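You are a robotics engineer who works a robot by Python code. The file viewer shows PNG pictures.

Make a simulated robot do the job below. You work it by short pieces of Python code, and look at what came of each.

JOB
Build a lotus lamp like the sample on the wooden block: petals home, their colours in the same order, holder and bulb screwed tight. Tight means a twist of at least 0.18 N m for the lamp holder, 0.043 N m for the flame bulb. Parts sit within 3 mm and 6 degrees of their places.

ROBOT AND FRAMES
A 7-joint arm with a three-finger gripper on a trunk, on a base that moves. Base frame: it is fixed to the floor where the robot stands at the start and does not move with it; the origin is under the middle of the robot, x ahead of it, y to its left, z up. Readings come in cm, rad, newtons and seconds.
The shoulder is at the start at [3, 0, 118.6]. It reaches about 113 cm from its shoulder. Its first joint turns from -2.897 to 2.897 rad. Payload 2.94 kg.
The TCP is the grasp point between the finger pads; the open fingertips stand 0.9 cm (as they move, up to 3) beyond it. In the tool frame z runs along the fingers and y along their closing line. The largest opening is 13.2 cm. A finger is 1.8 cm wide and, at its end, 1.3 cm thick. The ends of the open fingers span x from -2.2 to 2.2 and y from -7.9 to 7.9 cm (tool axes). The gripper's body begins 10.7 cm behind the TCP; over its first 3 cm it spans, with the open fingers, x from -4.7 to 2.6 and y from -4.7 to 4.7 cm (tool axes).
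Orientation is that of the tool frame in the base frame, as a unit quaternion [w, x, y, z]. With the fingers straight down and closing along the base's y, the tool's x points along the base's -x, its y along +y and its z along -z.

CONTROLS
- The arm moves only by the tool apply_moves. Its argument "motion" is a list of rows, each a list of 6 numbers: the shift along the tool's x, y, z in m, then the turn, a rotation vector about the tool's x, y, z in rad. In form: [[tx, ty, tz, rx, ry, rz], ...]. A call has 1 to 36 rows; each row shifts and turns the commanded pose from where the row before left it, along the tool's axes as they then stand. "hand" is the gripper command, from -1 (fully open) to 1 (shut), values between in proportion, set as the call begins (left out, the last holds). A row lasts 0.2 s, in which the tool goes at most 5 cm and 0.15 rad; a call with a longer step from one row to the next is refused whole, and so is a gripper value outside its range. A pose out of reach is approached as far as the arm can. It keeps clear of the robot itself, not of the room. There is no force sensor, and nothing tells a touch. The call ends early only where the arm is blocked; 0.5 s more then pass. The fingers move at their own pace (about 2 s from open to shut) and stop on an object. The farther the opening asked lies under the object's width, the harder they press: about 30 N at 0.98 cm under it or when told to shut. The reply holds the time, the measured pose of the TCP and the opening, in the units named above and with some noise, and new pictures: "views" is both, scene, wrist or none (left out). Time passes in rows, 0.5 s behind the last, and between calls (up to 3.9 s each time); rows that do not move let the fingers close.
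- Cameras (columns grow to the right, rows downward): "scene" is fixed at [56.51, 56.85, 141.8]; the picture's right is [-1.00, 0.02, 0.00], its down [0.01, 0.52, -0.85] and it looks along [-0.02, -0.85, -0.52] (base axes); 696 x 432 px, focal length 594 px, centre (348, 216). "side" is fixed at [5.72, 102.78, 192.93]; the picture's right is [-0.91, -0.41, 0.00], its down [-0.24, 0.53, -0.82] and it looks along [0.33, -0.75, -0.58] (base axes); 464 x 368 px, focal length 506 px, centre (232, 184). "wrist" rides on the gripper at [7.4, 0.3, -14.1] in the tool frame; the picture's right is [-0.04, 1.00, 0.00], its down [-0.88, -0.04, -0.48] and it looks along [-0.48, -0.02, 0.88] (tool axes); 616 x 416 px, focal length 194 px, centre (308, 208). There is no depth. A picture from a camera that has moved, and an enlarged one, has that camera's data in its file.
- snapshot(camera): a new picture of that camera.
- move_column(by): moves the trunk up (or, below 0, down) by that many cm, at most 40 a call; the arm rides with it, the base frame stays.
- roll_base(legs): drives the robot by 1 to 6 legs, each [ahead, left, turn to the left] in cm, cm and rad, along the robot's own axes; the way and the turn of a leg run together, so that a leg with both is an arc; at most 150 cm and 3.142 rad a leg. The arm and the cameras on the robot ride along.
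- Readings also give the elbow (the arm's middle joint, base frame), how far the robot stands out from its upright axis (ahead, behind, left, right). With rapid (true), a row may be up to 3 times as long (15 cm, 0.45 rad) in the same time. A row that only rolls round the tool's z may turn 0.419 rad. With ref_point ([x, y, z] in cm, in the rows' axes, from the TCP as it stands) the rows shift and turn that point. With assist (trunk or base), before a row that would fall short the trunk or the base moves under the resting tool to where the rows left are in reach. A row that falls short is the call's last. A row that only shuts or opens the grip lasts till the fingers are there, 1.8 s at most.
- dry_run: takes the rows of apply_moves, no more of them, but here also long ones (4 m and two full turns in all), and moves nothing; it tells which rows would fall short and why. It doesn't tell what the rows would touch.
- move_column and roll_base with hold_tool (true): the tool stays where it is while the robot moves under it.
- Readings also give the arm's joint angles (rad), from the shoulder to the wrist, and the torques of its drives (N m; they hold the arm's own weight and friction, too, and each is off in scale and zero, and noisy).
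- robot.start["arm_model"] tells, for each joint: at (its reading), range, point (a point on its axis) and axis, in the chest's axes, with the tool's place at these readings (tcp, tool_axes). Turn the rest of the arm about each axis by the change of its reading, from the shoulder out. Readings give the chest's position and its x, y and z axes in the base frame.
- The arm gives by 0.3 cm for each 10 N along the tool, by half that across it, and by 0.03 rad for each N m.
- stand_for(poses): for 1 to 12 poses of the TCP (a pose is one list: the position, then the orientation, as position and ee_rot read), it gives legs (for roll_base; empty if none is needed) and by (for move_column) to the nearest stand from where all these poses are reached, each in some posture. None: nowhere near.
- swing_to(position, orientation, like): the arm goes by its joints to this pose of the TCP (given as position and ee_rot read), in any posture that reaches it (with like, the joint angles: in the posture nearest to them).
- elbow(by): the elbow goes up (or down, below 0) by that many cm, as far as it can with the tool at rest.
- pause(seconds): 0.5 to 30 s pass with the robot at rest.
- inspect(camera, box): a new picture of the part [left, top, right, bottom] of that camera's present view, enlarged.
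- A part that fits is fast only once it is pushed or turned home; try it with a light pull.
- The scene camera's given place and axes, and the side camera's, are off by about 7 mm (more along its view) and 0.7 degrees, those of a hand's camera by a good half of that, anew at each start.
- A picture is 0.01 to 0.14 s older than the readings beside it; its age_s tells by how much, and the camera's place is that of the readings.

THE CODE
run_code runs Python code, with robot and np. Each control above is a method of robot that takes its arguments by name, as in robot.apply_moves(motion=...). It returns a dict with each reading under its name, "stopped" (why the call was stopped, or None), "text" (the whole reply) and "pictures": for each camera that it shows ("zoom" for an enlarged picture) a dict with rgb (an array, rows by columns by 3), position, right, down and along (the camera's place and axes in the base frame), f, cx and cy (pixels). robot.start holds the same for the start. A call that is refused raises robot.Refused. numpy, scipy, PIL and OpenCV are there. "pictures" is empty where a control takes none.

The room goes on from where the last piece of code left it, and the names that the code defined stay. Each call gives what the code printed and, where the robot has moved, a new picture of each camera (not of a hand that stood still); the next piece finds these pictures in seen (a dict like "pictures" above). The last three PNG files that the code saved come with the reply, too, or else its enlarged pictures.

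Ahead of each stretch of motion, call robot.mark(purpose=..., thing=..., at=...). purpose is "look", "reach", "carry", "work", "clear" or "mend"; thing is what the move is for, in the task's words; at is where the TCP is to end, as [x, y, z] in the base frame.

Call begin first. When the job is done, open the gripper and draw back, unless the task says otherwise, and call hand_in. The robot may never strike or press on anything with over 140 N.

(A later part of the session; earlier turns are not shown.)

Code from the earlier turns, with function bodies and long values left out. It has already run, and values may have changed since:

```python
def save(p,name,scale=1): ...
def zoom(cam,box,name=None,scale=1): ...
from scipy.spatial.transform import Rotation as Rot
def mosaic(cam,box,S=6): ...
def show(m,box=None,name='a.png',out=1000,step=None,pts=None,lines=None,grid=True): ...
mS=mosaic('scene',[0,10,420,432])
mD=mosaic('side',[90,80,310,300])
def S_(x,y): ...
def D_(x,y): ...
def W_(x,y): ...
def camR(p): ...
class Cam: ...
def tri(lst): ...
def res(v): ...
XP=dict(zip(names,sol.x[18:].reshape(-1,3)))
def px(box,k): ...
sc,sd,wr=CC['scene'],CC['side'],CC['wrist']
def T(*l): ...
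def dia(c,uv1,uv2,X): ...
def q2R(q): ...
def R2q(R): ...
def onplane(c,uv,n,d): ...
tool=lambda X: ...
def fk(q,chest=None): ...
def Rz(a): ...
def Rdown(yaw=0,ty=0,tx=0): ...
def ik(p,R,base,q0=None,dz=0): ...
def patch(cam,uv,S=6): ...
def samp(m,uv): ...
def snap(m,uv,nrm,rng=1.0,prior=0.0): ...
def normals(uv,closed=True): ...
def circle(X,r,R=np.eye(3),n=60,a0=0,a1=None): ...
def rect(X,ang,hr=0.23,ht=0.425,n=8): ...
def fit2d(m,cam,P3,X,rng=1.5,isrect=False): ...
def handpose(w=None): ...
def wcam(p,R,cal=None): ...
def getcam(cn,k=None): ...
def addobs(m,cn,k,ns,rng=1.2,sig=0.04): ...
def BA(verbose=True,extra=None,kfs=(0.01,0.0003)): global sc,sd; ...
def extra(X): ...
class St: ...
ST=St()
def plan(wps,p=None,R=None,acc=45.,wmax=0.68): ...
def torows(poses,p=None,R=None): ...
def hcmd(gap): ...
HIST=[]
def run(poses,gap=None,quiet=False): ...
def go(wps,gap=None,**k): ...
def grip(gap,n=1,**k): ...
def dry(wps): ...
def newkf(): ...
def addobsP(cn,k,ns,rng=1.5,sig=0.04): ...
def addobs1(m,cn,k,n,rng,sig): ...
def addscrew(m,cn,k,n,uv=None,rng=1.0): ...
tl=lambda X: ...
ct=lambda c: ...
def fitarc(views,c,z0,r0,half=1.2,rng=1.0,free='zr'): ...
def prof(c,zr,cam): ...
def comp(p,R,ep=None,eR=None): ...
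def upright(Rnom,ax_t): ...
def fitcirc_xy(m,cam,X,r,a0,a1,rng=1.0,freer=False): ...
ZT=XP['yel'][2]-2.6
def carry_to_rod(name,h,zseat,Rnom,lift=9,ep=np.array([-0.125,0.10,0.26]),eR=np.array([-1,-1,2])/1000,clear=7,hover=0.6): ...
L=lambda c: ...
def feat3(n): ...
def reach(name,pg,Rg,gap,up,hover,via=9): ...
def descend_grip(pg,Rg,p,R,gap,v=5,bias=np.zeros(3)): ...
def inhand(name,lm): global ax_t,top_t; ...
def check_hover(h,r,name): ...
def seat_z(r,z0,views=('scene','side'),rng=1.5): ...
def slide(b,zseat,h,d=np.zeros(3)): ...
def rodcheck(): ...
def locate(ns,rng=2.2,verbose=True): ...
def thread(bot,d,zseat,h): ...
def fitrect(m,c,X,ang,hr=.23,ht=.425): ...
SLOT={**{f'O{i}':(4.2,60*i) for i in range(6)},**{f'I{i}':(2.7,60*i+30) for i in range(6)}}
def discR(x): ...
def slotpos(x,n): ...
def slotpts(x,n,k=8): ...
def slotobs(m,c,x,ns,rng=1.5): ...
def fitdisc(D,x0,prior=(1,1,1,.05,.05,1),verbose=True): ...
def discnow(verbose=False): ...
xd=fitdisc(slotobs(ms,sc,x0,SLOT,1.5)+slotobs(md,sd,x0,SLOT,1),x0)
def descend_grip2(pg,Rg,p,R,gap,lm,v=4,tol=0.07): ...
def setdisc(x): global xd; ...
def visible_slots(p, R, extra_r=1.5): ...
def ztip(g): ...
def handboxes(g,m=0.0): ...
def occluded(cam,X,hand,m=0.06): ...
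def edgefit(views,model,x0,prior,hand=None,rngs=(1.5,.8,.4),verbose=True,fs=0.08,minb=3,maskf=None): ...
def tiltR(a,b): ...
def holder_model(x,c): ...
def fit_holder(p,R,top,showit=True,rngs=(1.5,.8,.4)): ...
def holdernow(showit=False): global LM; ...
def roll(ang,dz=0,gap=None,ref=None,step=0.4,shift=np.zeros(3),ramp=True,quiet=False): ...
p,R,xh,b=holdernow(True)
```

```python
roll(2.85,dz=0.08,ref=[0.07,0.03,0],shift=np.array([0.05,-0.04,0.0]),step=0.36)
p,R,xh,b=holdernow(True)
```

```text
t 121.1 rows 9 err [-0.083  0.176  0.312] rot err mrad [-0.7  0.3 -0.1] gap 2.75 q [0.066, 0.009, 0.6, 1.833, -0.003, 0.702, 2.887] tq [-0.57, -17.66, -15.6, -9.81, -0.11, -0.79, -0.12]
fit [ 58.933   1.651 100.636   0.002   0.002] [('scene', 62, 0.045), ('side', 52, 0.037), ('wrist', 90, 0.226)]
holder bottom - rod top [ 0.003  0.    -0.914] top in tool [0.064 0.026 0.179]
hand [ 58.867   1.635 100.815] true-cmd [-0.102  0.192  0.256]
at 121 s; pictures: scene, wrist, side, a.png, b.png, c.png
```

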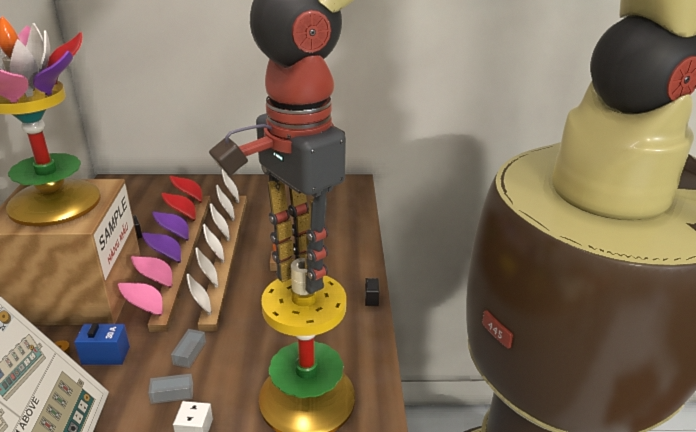

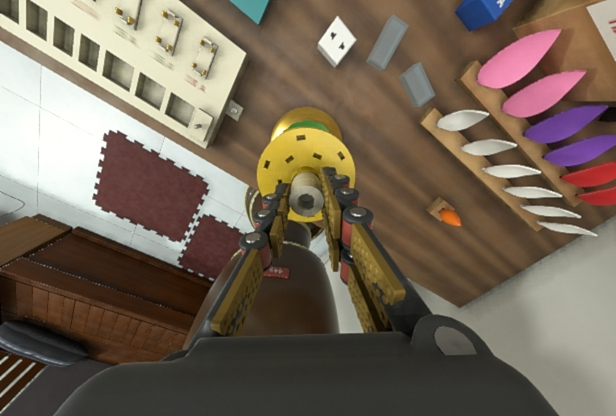

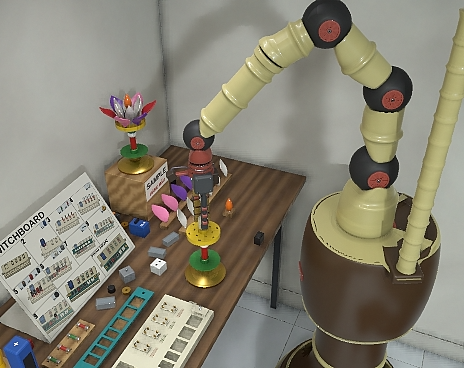

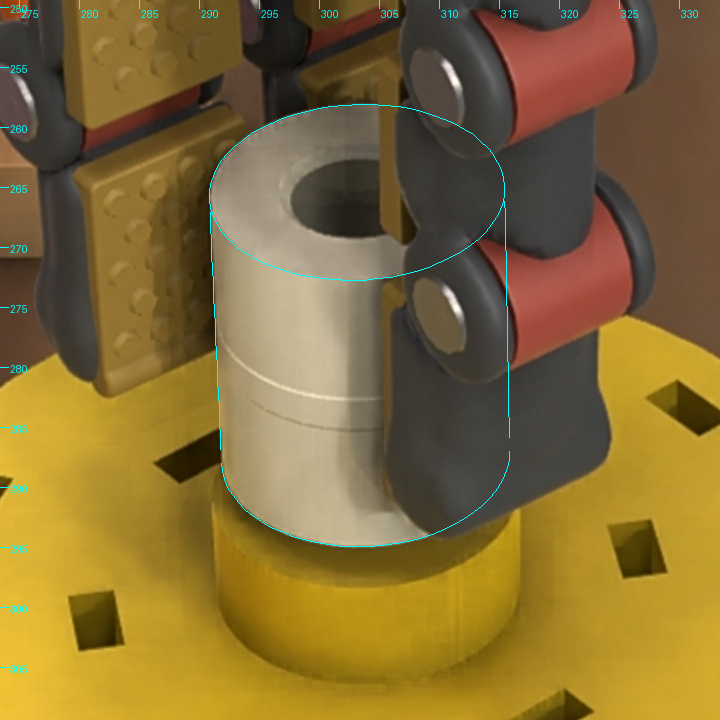

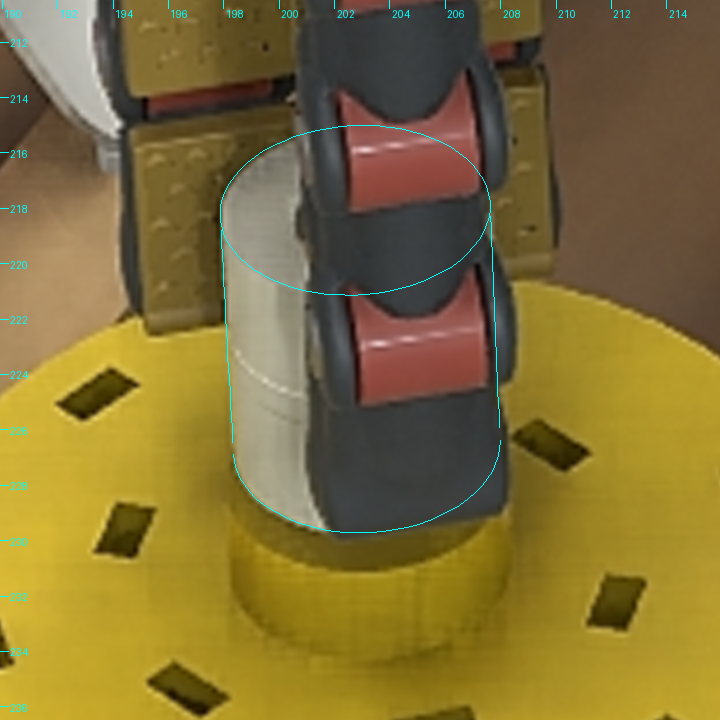

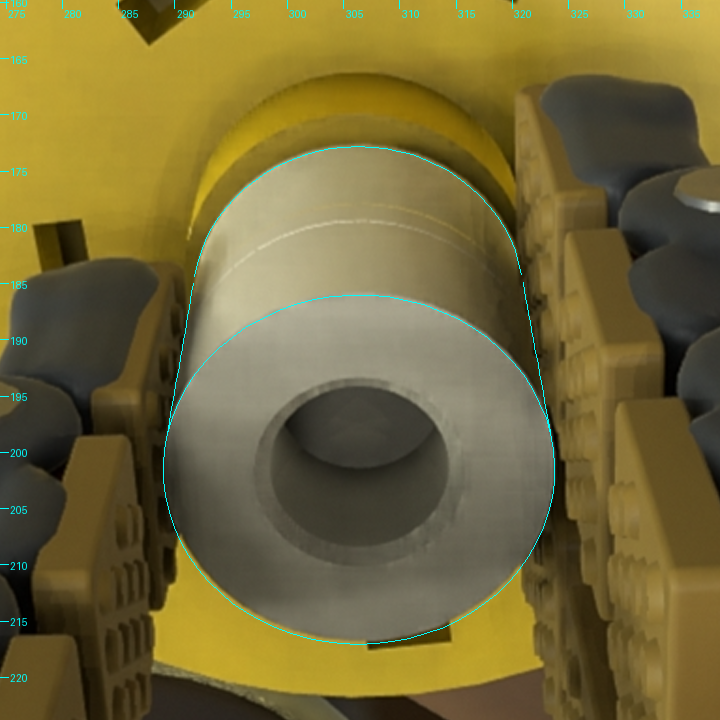

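```python
def regrip_back(ang,gopen,gclose,target_xy=None,dz=0.0):
    grip(gopen,1,quiet=True)
    # first row re-centres while turning back, the others only roll
    a0=0.14; p1=ST.p.copy(); p1[2]-=dz
    if target_xy is not None: p1[:2]=target_xy
    poses=[(p1,ST.R@Rz(-a0))]; n=int(np.ceil((ang-a0-0.2)/0.415)); steps=[(ang-a0-0.2)/n]*n+[0.2]
    rows=torows(poses)+[[0,0,0,0,0,-s_] for s_ in steps]
    r=robot.apply_moves(motion=rows); assert not r['stopped'],r['text']
    ST.p,ST.R=p1,ST.R@Rz(-ang)
    grip(gclose,1)
for i in range(3):
    regrip_back(5.75,3.8,1.7,(59.01,1.45),0.07 if i==0 else 0.115)
    roll(5.75,step=0.415)
    p,R,xh,b=holdernow(i==2)
```

```text
t 126.8 rows 1 hand [ 58.758   1.724 100.627] err [-0.252  0.274  0.138] rot err mrad [ 0.7 -3.3  2.7] gap 2.72 q [0.066, 0.009, 0.597, 1.841, -0.003, 0.689, -2.866] tq [1.08, -18.49, -15.97, -9.44, -0.39, 0.07, -0.02] 
t 130.2 rows 15 err [-0.129  0.3    0.097] rot err mrad [-1.7  0.4  3.9] gap 2.72 q [0.066, 0.012, 0.6, 1.836, -0.003, 0.695, 2.885] tq [-0.9, -20.67, -18.6, -11.05, 0.18, -0.69, -0.09]
fit [ 58.925   1.656 100.526   0.002   0.001] [('scene', 64, 0.058), ('side', 50, 0.042), ('wrist', 85, 0.294)]
holder bottom - rod top [-0.001  0.003 -1.023] top in tool [0.054 0.021 0.017]
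hand [ 58.869   1.639 100.544] true-cmd [-0.141  0.189  0.055]
t 135.7 rows 1 hand [ 58.744   1.717 100.374] err [-0.266  0.267 -0.001] rot err mrad [ 0.9 -6.5  5.4] gap 2.74 q [0.065, 0.012, 0.599, 1.843, -0.003, 0.682, -2.866] tq [-0.76, -19.47, -16.97, -9.57, 0.4, -0.19, -0.08] 
t 139.1 rows 15 err [-0.322  0.176  0.047] rot err mrad [5.6 1.4 1.8] gap 2.74 q [0.068, 0.012, 0.602, 1.84, 0.003, 0.684, 2.876] tq [1.0, -19.83, -18.38, -11.23, -0.1, -0.37, -0.06]
fit [ 58.927   1.652 100.313  -0.001   0.002] [('scene', 51, 0.065), ('side', 49, 0.064), ('wrist', 87, 0.057)]
holder bottom - rod top [-0.003 -0.008 -1.237] top in tool [0.026 0.02  0.013]
hand [ 58.895   1.653 100.326] true-cmd [-0.115  0.203 -0.048]
t 144.7 rows 1 hand [ 58.841   1.781 100.387] err [-0.169  0.331  0.128] rot err mrad [-3.3 -5.   2.3] gap 2.72 q [0.065, 0.016, 0.597, 1.841, -0.009, 0.684, -2.861] tq [0.88, -19.42, -16.73, -8.96, -0.35, 0.08, -0.01] 
t 148.6 rows 15 err [-0.129  0.372  0.04 ] rot err mrad [3.7 1.3 4.5] gap 2.72 q [0.068, 0.01, 0.606, 1.84, 0.003, 0.684, 2.875] tq [-0.22, -22.91, -19.54, -10.71, -0.09, 0.57, 0.02]
fit [ 58.92    1.648 100.18    0.001   0.001] [('scene', 50, 0.06), ('side', 48, 0.09), ('wrist', 85, 0.047)]
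holder bottom - rod top [-0.007 -0.008 -1.37 ] top in tool [-0.005  0.024  0.055]
hand [ 58.91    1.67  100.235] true-cmd [-0.1    0.22  -0.024]
at 149 s; pictures: scene, wrist, side, a.png, b.png, c.png
```

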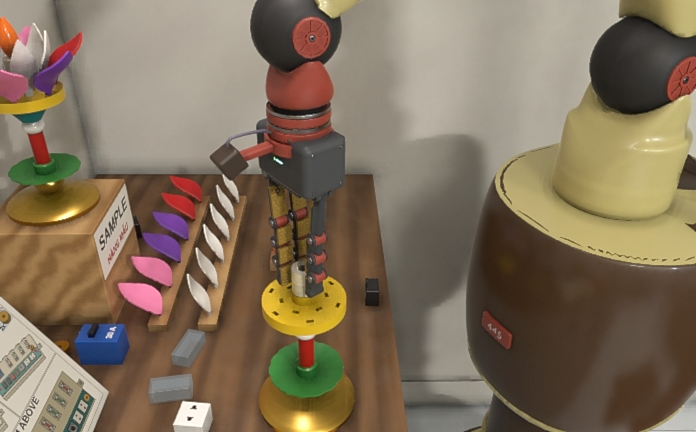

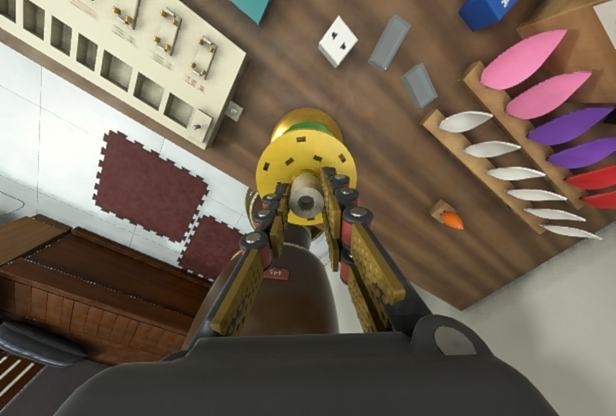

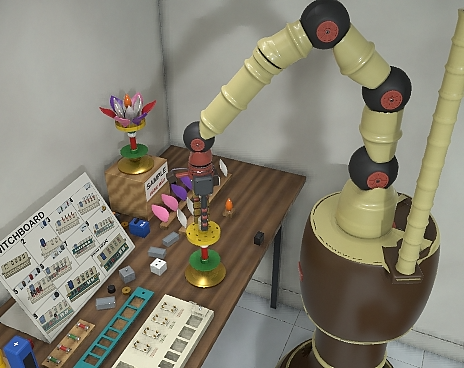

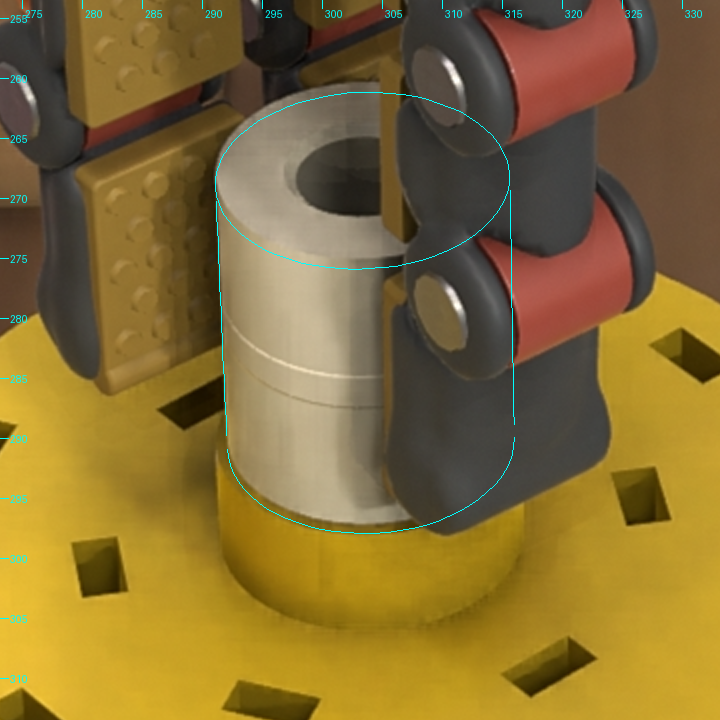

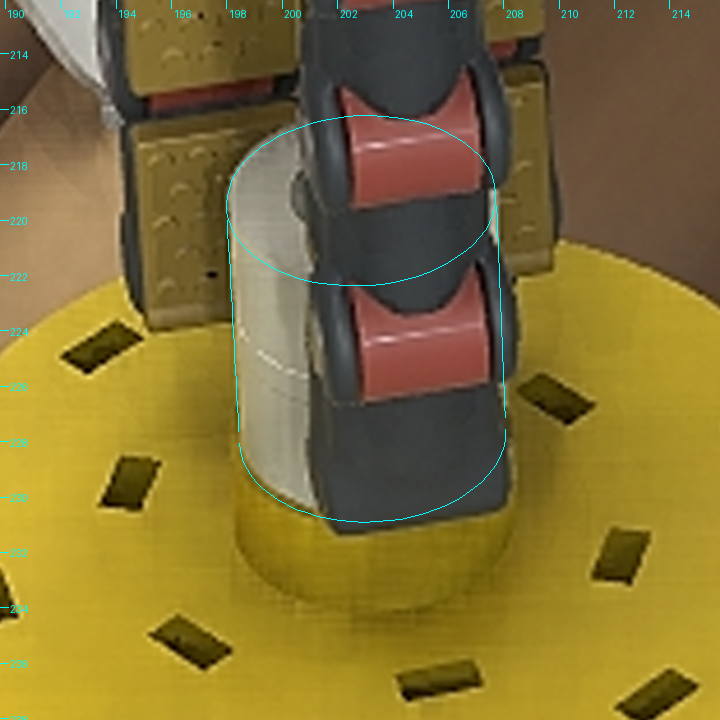

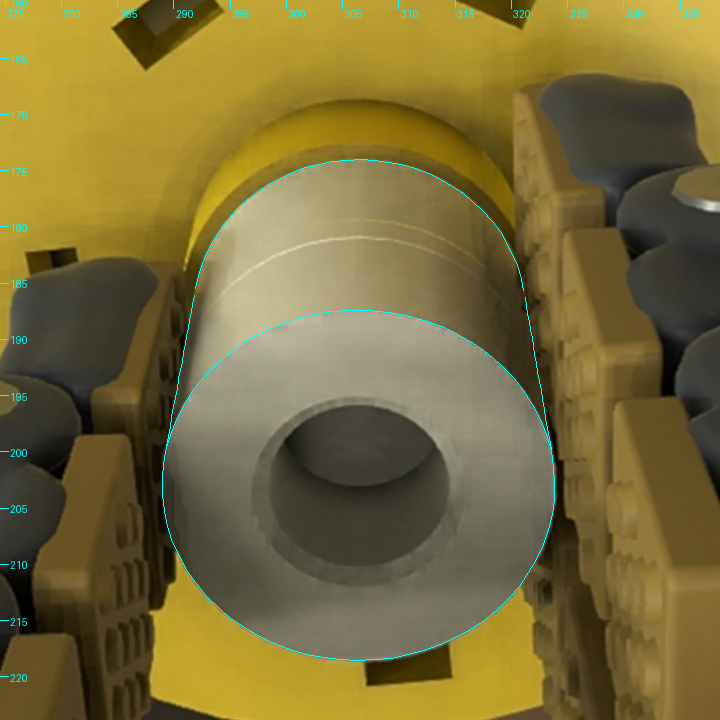

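```python
def holder_z(z0):
    top=np.r_[XP['rod'][:2],z0]; V=[(patch('scene',sc.proj(top-[0,0,2])),sc),(patch('side',sd.proj(top-[0,0,2])),sd)]
    x=edgefit(V,holder_model,np.r_[top,0,0],[.02,.01,.3,.003,.003],(*handpose(),ST.r['finger_gap']),verbose=False)
    print('holder top',x[:3],'gap to hub',x[2]-3.2-(xd[2]+1.2)); return x,V
x,V=holder_z(100.29)
D=slotobs(V[0][0],sc,xd,SLOT,1.5)+slotobs(V[1][0],sd,xd,SLOT,1); _=fitdisc(D,xd)
show(V[0][0],[280,255,330,310],'a.png',800,lines=[sc.proj(L) for L in holder_model(x,sc)])
```

```text
holder top [ 58.918   1.635 100.294] gap to hub 0.06004316724919079
disc [58.935  1.678 95.865] tilt mrad [-0.6 -0.2] ang 40.67 [('sc', 'O0', 0.06), ('sc', 'O2', 0.05), ('sc', 'O3', 0.04), ('sc', 'O5', 0.05), ('sc', 'I0', 0.03), ('sc', 'I1', 0.03), ('sc', 'I2', 0.03), ('sc', 'I4', 0.04), ('sc', 'I5', 0.03), ('si', 'O0', 0.05), ('si', 'O1', 0.05), ('si', 'O2', 0.05), ('si', 'O3', 0.06), ('si', 'O5', 0.05), ('si', 'I0', 0.05), ('si', 'I1', 0.06), ('si', 'I2', 0.05), ('si', 'I3', 0.06), ('si', 'I5', 0.05)]
at 149 s; pictures: a.png
```

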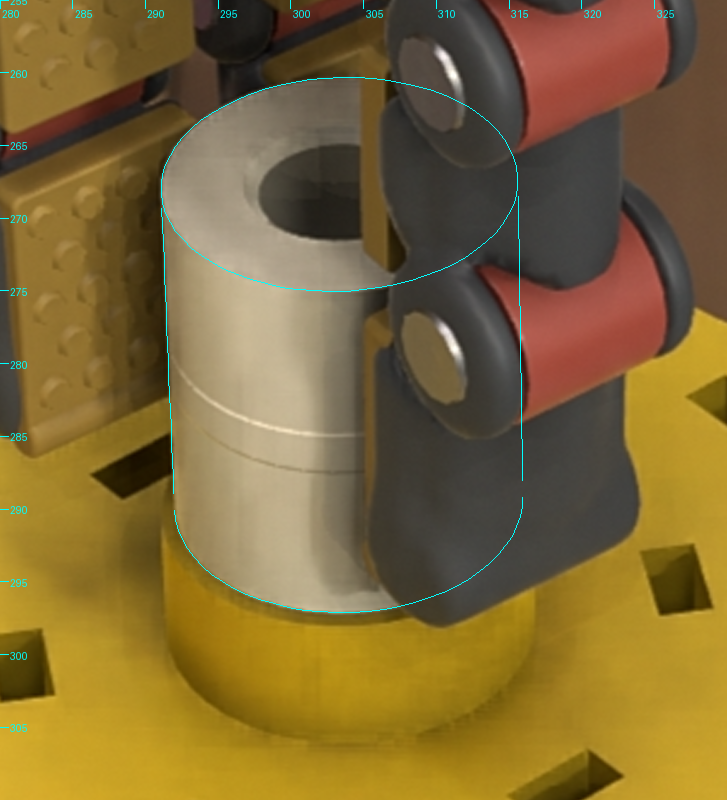

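```python
regrip_back(4.9,3.8,2.25,(59.01,1.45),0.1)
roll(1.7,step=0.415)
for i in range(7):
    r=roll(0.35,step=0.415,ramp=False)
    if abs(r['joint torques'][6]+0.04)>0.13: break
x,V=holder_z(100.26)
D=slotobs(V[0][0],sc,xd,SLOT,2.5)+slotobs(V[1][0],sd,xd,SLOT,1.5); _=fitdisc(D,xd)
show(V[0][0],None,'a.png',900)
```

```text
t 154.2 rows 1 hand [ 58.772   1.82  100.225] err [-0.238  0.37   0.065] rot err mrad [-1.  -5.6  2.3] gap 2.73 q [0.065, 0.014, 0.602, 1.843, -0.003, 0.679, -2.016] tq [0.8, -19.07, -16.42, -9.11, -0.51, 0.8, 0.02] 
t 155.8 rows 6 err [-0.225  0.126  0.132] rot err mrad [-2.2 -6.5  4.1] gap 2.73 q [0.066, 0.009, 0.604, 1.847, -0.005, 0.674, -0.316] tq [-0.37, -20.38, -16.96, -8.9, 0.49, 0.98, -0.06]
t 156.4 rows 1 err [-0.538  0.022  0.062] rot err mrad [-4.7 -2.4  6.7] gap 2.73 q [0.065, 0.012, 0.604, 1.843, -0.009, 0.681, 0.035] tq [-1.34, -20.87, -18.69, -11.87, 0.51, -0.38, 0.04]
t 157.3 rows 1 err [-0.368  0.232  0.001] rot err mrad [-3.4  2.7  4.7] gap 2.73 q [0.065, 0.016, 0.604, 1.84, -0.002, 0.682, 0.382] tq [0.74, -20.88, -19.72, -12.15, -0.08, -0.63, 0.13]
holder top [ 58.918   1.659 100.201] gap to hub -0.033602152335689084
disc [58.969  1.702 95.834] tilt mrad [-0.4 -0.2] ang 40.83 []
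at 157 s; pictures: scene, wrist, side, a.png
```

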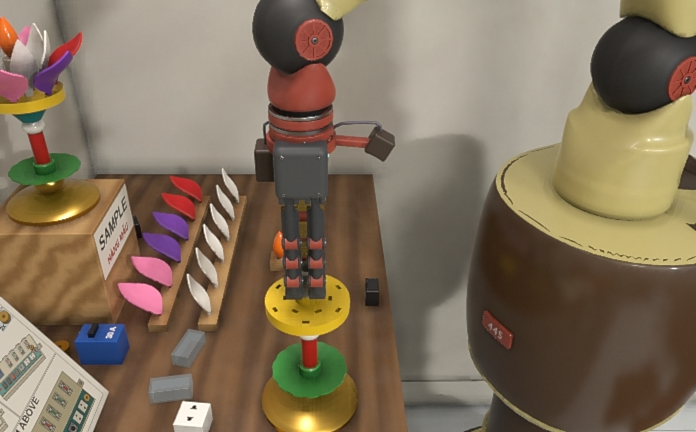

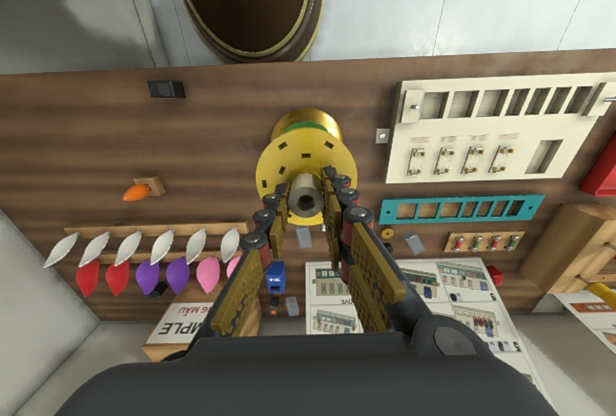

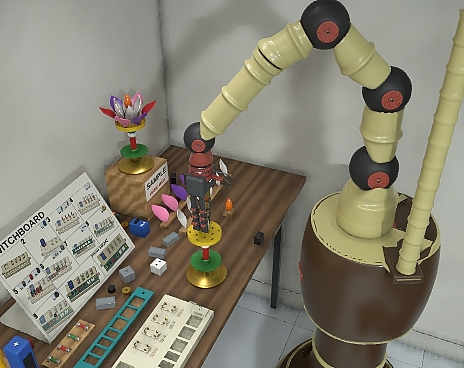

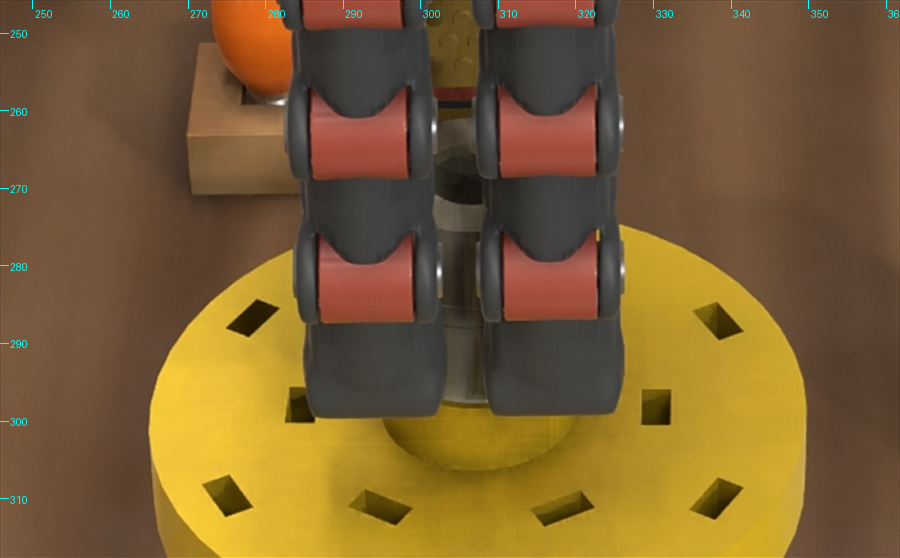

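```python
def finddisc(V,x0,dr=np.radians(np.arange(-30,30,1.5)),dxy=np.arange(-.8,.81,.1)):
    best=None
    for a in dr:
        x=x0.copy(); x[5]+=a; P3=np.concatenate([slotpos(x,n)[0][None] for n in SLOT])
        for dx in dxy:
            for dy in dxy:
                s_=sum(samp(m,c.proj(P3+[dx,dy,0]))[:,0].sum() for m,c in V)
                if best is None or s_<best[0]: best=(s_,x+np.r_[dx,dy,0,0,0,0])
    x=best[1]
    for it in range(2): x=fitdisc(sum([slotobs(m,c,x,SLOT,1.5 if c.name!='side' else .8) for m,c in V],[]),x,verbose=it==1)
    return x
V=[(patch('scene',sc.proj(xd[:3])),sc),(patch('side',sd.proj(xd[:3])),sd)]
xn=finddisc(V,xd)
def base_model(x,c):
    R=tiltR(x[3],x[4]); v=(c.pos-x[:3])@R; a=np.arctan2(v[1],v[0]); return [circle(x[:3],x[5],R,80,a-1.5,a+1.5)]
mSb=mosaic('scene',[245,345,370,432]); mDb=mosaic('side',[175,250,240,295])
xb0=edgefit([(mS,sc),(mD,sd)],base_model,np.r_[XP['rod'][:2],ZT,0,0,6.5],[.3,.3,.01,.001,.001,.3],rngs=(2.5,1,.5))
xb1=edgefit([(mSb,sc),(mDb,sd)],base_model,xb0+[-.3,0,0,0,0,0],[.5,.5,.01,.001,.001,.001],rngs=(2.5,1,.5))
show(mSb,None,'a.png',1100,lines=[sc.proj(L) for L in base_model(xb0,sc)]); show(mDb,None,'b.png',1000,lines=[sd.proj(L) for L in base_model(xb0,sd)])
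m=mosaic('scene',[250,240,366,432]); show(m,None,'c.png',1000)
```

```text
disc [58.534  1.733 95.858] tilt mrad [-0.2 -0.3] ang 28.53 [('sc', 'O0', 0.05), ('sc', 'O1', 0.0), ('sc', 'O2', 0.05), ('sc', 'O3', 0.05), ('sc', 'O5', 0.03), ('sc', 'I0', 0.03), ('sc', 'I1', 0.03), ('sc', 'I2', 0.02), ('sc', 'I5', 0.06), ('si', 'O0', 0.04), ('si', 'O1', 0.05), ('si', 'O2', 0.06), ('si', 'O3', 0.05), ('si', 'O4', 0.08), ('si', 'I0', 0.06), ('si', 'I1', 0.05), ('si', 'I2', 0.06), ('si', 'I3', 0.06)]
fit [58.925  1.687 78.155  0.02   0.     6.356] [('scene', 44, 0.062), ('side', 80, 0.033)]
fit [58.515  1.715 78.937  0.004 -0.     6.4  ] [('scene', 50, 0.025), ('side', 80, 0.024)]
at 157 s; pictures: a.png, b.png, c.png
```

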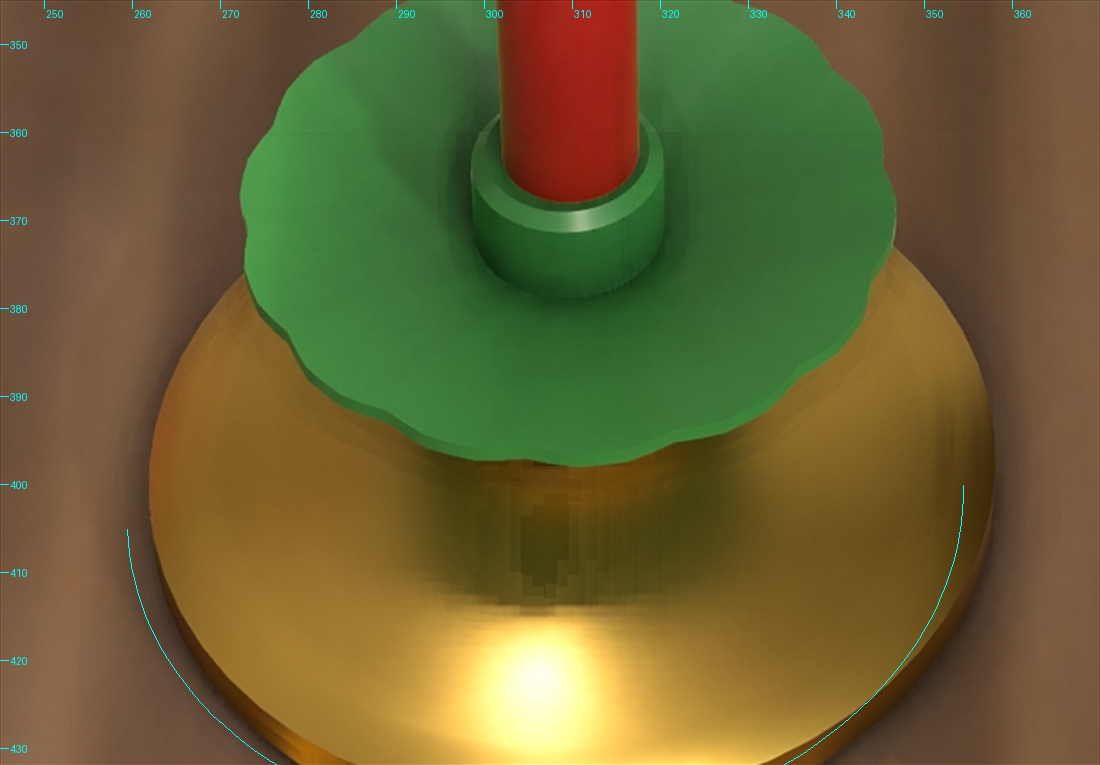

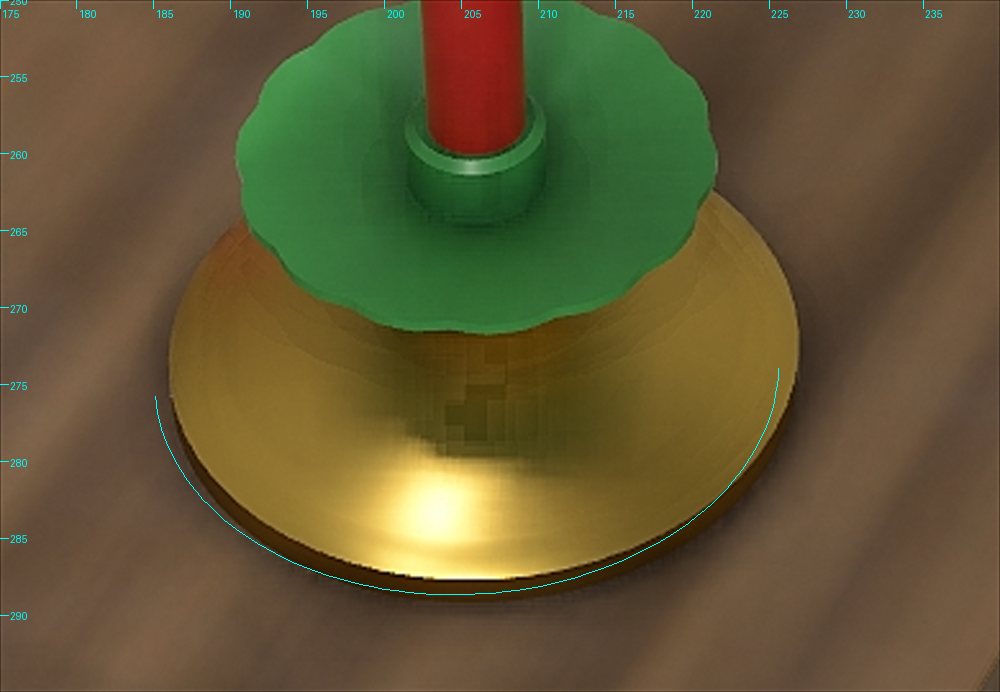

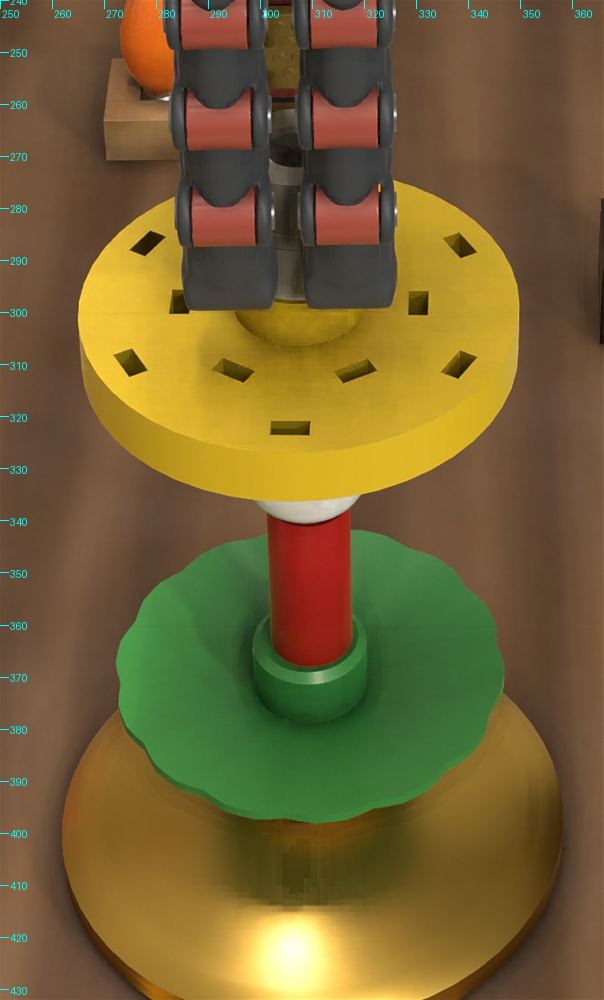

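```python
XP['rod']=XP['rod']+np.r_[xn[:2]-np.array([58.935,1.678]),0]; setdisc(xn)
def disc_angle(verbose=False):
    V=[(patch('scene',sc.proj(xd[:3])),sc),(patch('side',sd.proj(xd[:3])),sd)]
    x=xd.copy()
    for it in range(2):
        D=sum([slotobs(m,c,x,SLOT,2.5 if c.name!='side' else 1.2) for m,c in V],[]); x=fitdisc(D,x,verbose=verbose and it==1)
    if len(D)<6: x=finddisc(V,xd)
    setdisc(x); print('disc',x[:3],'tilt',np.round(x[3:5]*1000,1),'ang',np.degrees(x[5]).round(2),len(D)); return x
robot.mark(purpose='work',thing='lamp holder',at=[58.55,1.7,100.2])
run([(ST.p+[-0.04,0,-0.2],ST.R),(ST.p+[-0.05,0,-0.4],ST.R),(ST.p+[-0.05,0,-0.6],ST.R)],gap=1.6)
disc_angle()
for i in range(2):
    r=roll(0.06,ramp=False); disc_angle()
    if r['joint torques'][6]>0.24: break
```

```text
t 158.3 rows 3 hand [ 58.618   1.653 100.144] err [-0.342  0.203  0.584] rot err mrad [-5.5  6.5  4.7] gap 2.73 q [0.065, 0.024, 0.602, 1.831, -0.002, 0.688, 0.384] tq [0.43, -13.92, -13.86, -9.86, -0.15, -1.94, 0.01] 
disc [58.536  1.728 95.854] tilt [-0.3 -0.4] ang 28.52 18
t 158.7 rows 1 err [-0.389  0.377  0.519] rot err mrad [-3.7  6.1 13.2] gap 2.73 q [0.066, 0.026, 0.602, 1.831, 0.0, 0.689, 0.431] tq [1.81, -14.99, -13.39, -9.51, -0.21, -2.42, 0.15]
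disc [58.54   1.729 95.853] tilt [-0.3 -0.2] ang 28.5 18
t 159.3 rows 1 err [-0.481  0.254  0.625] rot err mrad [-4.4  5.7  8.9] gap 2.73 q [0.065, 0.023, 0.602, 1.833, -0.002, 0.688, 0.496] tq [-0.05, -15.75, -14.17, -9.52, 0.02, -1.82, 0.14]
disc [58.542  1.733 95.853] tilt [-0.9 -0.2] ang 28.46 18
at 159 s; pictures: scene, wrist, side, 833_zoom.png, 835_zoom.png, 836_zoom.png
```

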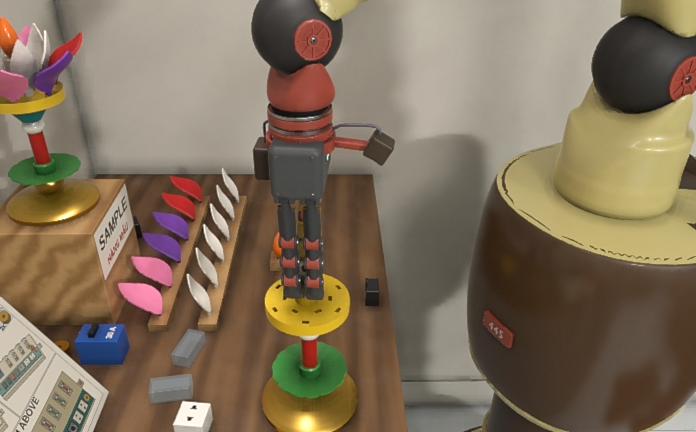

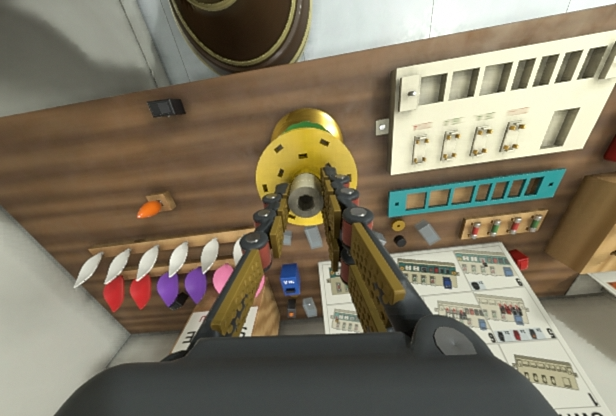

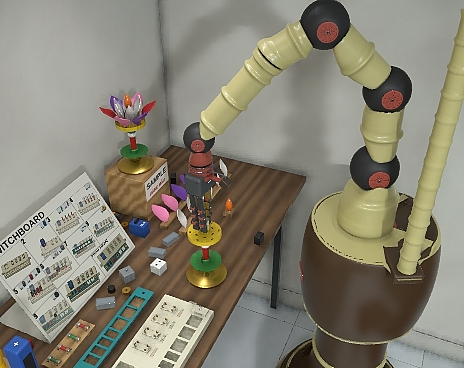

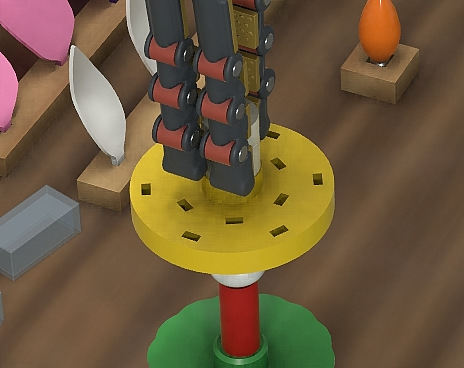

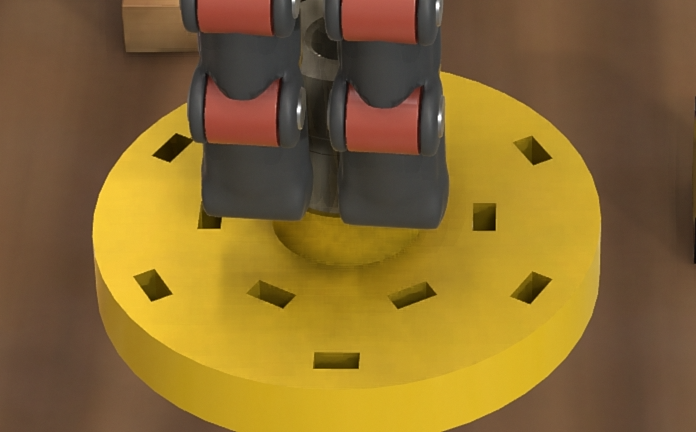

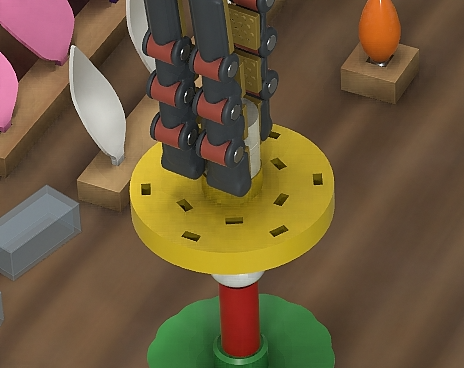

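```python
roll(0.1,shift=np.array([-0.14,0,0]),ramp=False); disc_angle()
for i in range(4):
    if ST.r['joint torques'][6]>0.27: break
    r=roll(0.12,ramp=False); disc_angle()
print([h['joint torques'][6] for h in HIST[:70]])
```

```text
t 159.8 rows 1 err [-0.255  0.357  0.667] rot err mrad [-6.6  1.2 14.3] gap 2.73 q [0.061, 0.021, 0.604, 1.834, -0.01, 0.686, 0.604] tq [-0.37, -15.68, -13.49, -8.1, 0.35, -1.26, 0.23]
disc [58.536  1.737 95.855] tilt [-0.8 -0.2] ang 28.41 17
t 160.3 rows 1 err [-0.129  0.225  0.645] rot err mrad [-4.7  3.3 15.4] gap 2.73 q [0.063, 0.021, 0.604, 1.834, -0.005, 0.686, 0.716] tq [0.41, -15.66, -13.6, -8.35, 0.67, -1.1, 0.32]
disc [58.538  1.727 95.849] tilt [-0.1 -0.5] ang 28.39 17
[-0.03, -0.03, -0.07, -0.08, -0.14, -0.08, -0.04, -0.07, 0.01, 0.01, -0.06, -0.04, 0.01, -0.03, -0.01, -0.02, -0.06, 0.0, -0.09, -0.05, 0.0, -0.1, -0.08, -0.01, -0.1, 0.03, 0.0, -0.09, -0.04, -0.01, -0.09, -0.07, 0.01, -0.06, -0.05, -0.07, -0.08, -0.12, -0.04, -0.05, -0.02, -0.06, -0.05, -0.08, 0.04, -0.04, -0.11, -0.03, -0.04, 0.01, -0.04, -0.03, -0.06, 0.04, -0.03, -0.04, -0.12, -0.09, -0.02, -0.09, -0.08, -0.08, -0.06, 0.02, -0.01, 0.02, -0.04, 0.02, -0.06, 0.04]
at 160 s; pictures: scene, wrist, side, 840_zoom.png, 842_zoom.png, 843_zoom.png
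```

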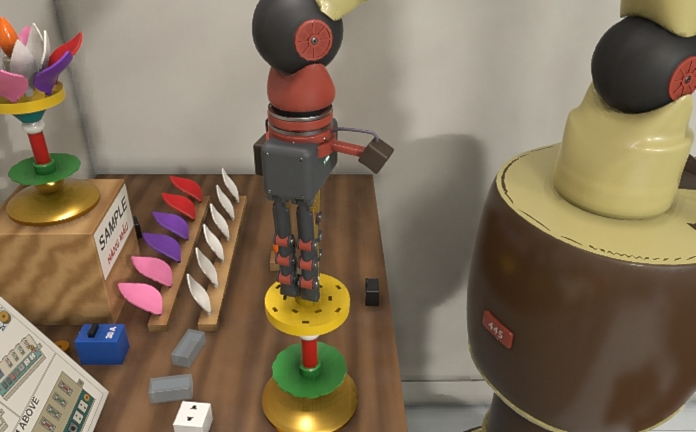

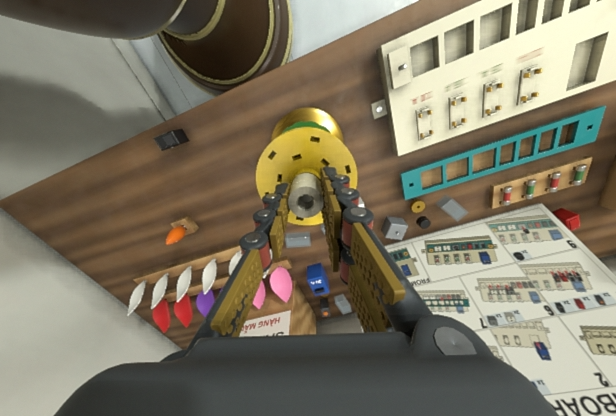

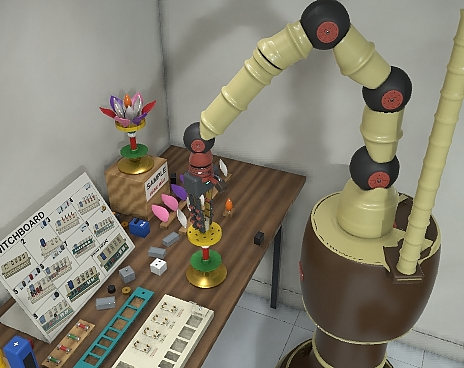

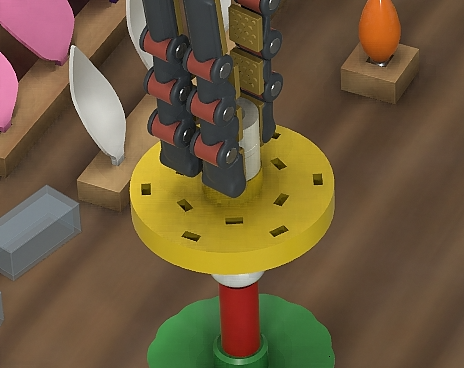

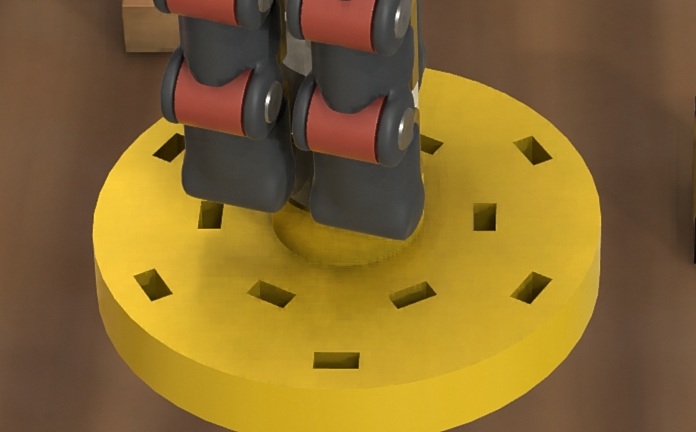

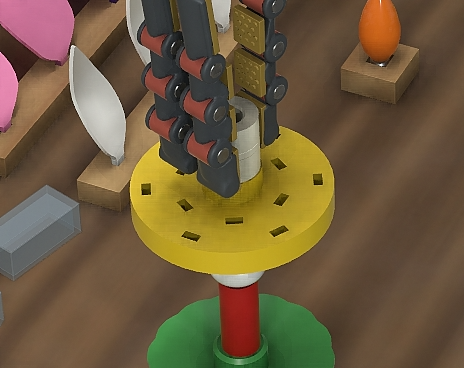

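```python
robot.mark(purpose='mend',thing='lamp base',at=[58.6,1.7,100.2])
a_before=xd[5]; hy0=ST.hR.copy(); q7=ST.r['joint angles'][6]
p1=ST.p+[-0.03,0,0.35]; p2=ST.p+[-0.03,0,0.72]
run([(p1,ST.R@Rz(-0.008)),(p2,ST.R@Rz(-0.012)),(p2,ST.R@Rz(-0.012)),(p2,ST.R@Rz(-0.06)),(p2,ST.R@Rz(-0.11))])
V=[(patch('scene',sc.proj(xd[:3])),sc),(patch('side',sd.proj(xd[:3])),sd)]
xn=finddisc(V,xd,dr=np.radians(np.arange(-2,9,1)),dxy=np.arange(-.6,.61,.1)); setdisc(xn)
print('disc turned',xn[5]-a_before,'hand turned',Rot.from_matrix(ST.hR@hy0.T).as_rotvec()[2],'j7',ST.r['joint angles'][6]-q7)
```

```text
t 161.7 rows 5 hand [ 58.221   1.531 100.224] err [-0.569  0.081 -0.056] rot err mrad [-7.3  0.5 -3.2] gap 2.73 q [0.061, 0.007, 0.606, 1.848, -0.007, 0.679, 0.627] tq [1.53, -22.34, -20.67, -12.58, -0.46, -0.46, 0.02] 
disc [58.243  1.721 95.848] tilt mrad [-0.7  0.3] ang 33.01 [('sc', 'O0', 0.05), ('sc', 'O1', 0.01), ('sc', 'O2', 0.04), ('sc', 'O3', 0.03), ('sc', 'O5', 0.05), ('sc', 'I0', 0.03), ('sc', 'I1', 0.02), ('sc', 'I2', 0.03), ('sc', 'I5', 0.04), ('si', 'O0', 0.05), ('si', 'O1', 0.04), ('si', 'O2', 0.05), ('si', 'O3', 0.06), ('si', 'I0', 0.05), ('si', 'I1', 0.05), ('si', 'I2', 0.05), ('si', 'I3', 0.06)]
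disc turned 0.08058434897135586 hand turned 0.09138965756326035 j7 -0.08899999999999997
at 162 s; pictures: scene, wrist, side, 846_zoom.png, 847_zoom.png
```

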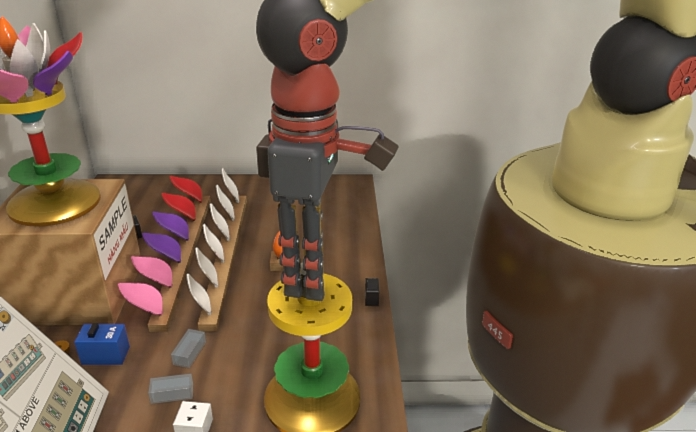

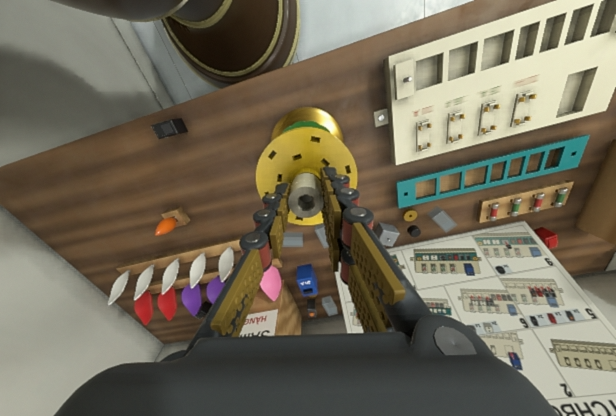

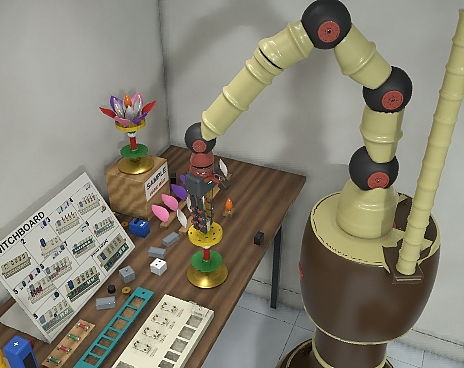

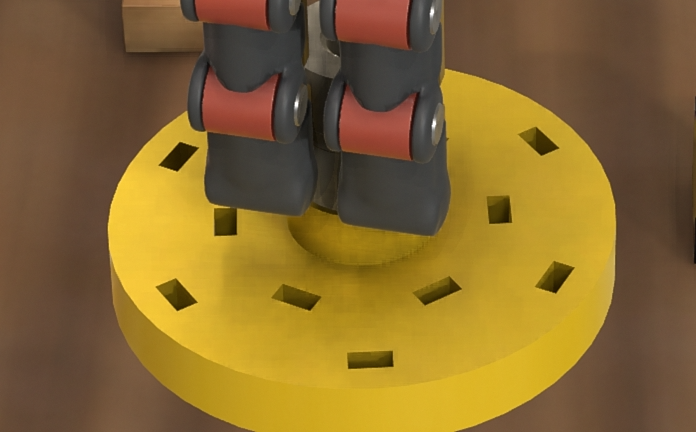

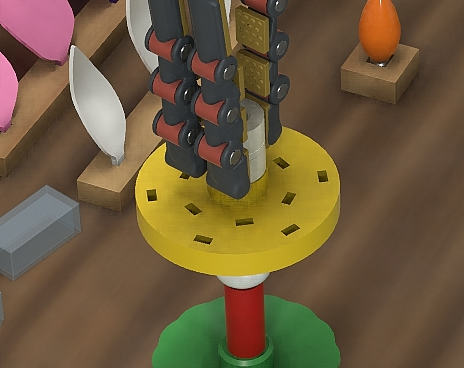

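```python
hy0=ST.hR.copy(); a_before=xd[5]
R1=ST.R; p1=ST.p.copy()
run([(p1+[.2,0,0],R1@Rz(-0.04)),(p1+[.4,0,0],R1@Rz(-0.08)),(p1+[.5,0,0],R1@Rz(-0.11)),(p1+[.5,0,-.12],R1@Rz(-0.11)),(p1+[.5,0,-.22],R1@Rz(-0.11))])
V=[(patch('scene',sc.proj(xd[:3])),sc),(patch('side',sd.proj(xd[:3])),sd)]
xn=finddisc(V,xd,dr=np.radians(np.arange(0,9,1)),dxy=np.arange(-.3,.81,.1)); setdisc(xn)
print('disc turned',xn[5]-a_before,'hand turned',Rot.from_matrix(ST.hR@hy0.T).as_rotvec()[2])
# bulb shape from the first pictures
show(mS,[266,226,294,274],'a.png',960); show(mD,[220,196,238,220],'b.png',960)
```

```text
t 162.8 rows 5 hand [ 59.022   1.536 100.176] err [-0.268  0.086  0.116] rot err mrad [-12.4   4.3   2.6] gap 2.73 q [0.065, 0.024, 0.6, 1.829, -0.016, 0.695, 0.515] tq [-2.22, -21.51, -18.71, -12.32, 0.8, -1.51, 0.02] 
disc [58.886  1.501 95.931] tilt mrad [-13.1   9.7] ang 39.48 [('sc', 'O0', 0.06), ('sc', 'O1', 0.02), ('sc', 'O2', 0.05), ('sc', 'O3', 0.04), ('sc', 'O5', 0.06), ('sc', 'I0', 0.02), ('sc', 'I1', 0.02), ('sc', 'I2', 0.03), ('sc', 'I5', 0.07), ('si', 'O0', 0.05), ('si', 'O1', 0.05), ('si', 'O2', 0.06), ('si', 'O3', 0.07), ('si', 'I0', 0.05), ('si', 'I1', 0.05), ('si', 'I2', 0.06), ('si', 'I3', 0.06), ('si', 'I5', 0.07)]
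disc turned 0.11304850662132093 hand turned 0.1157755162712831
at 163 s; pictures: scene, wrist, side, a.png, b.png
```

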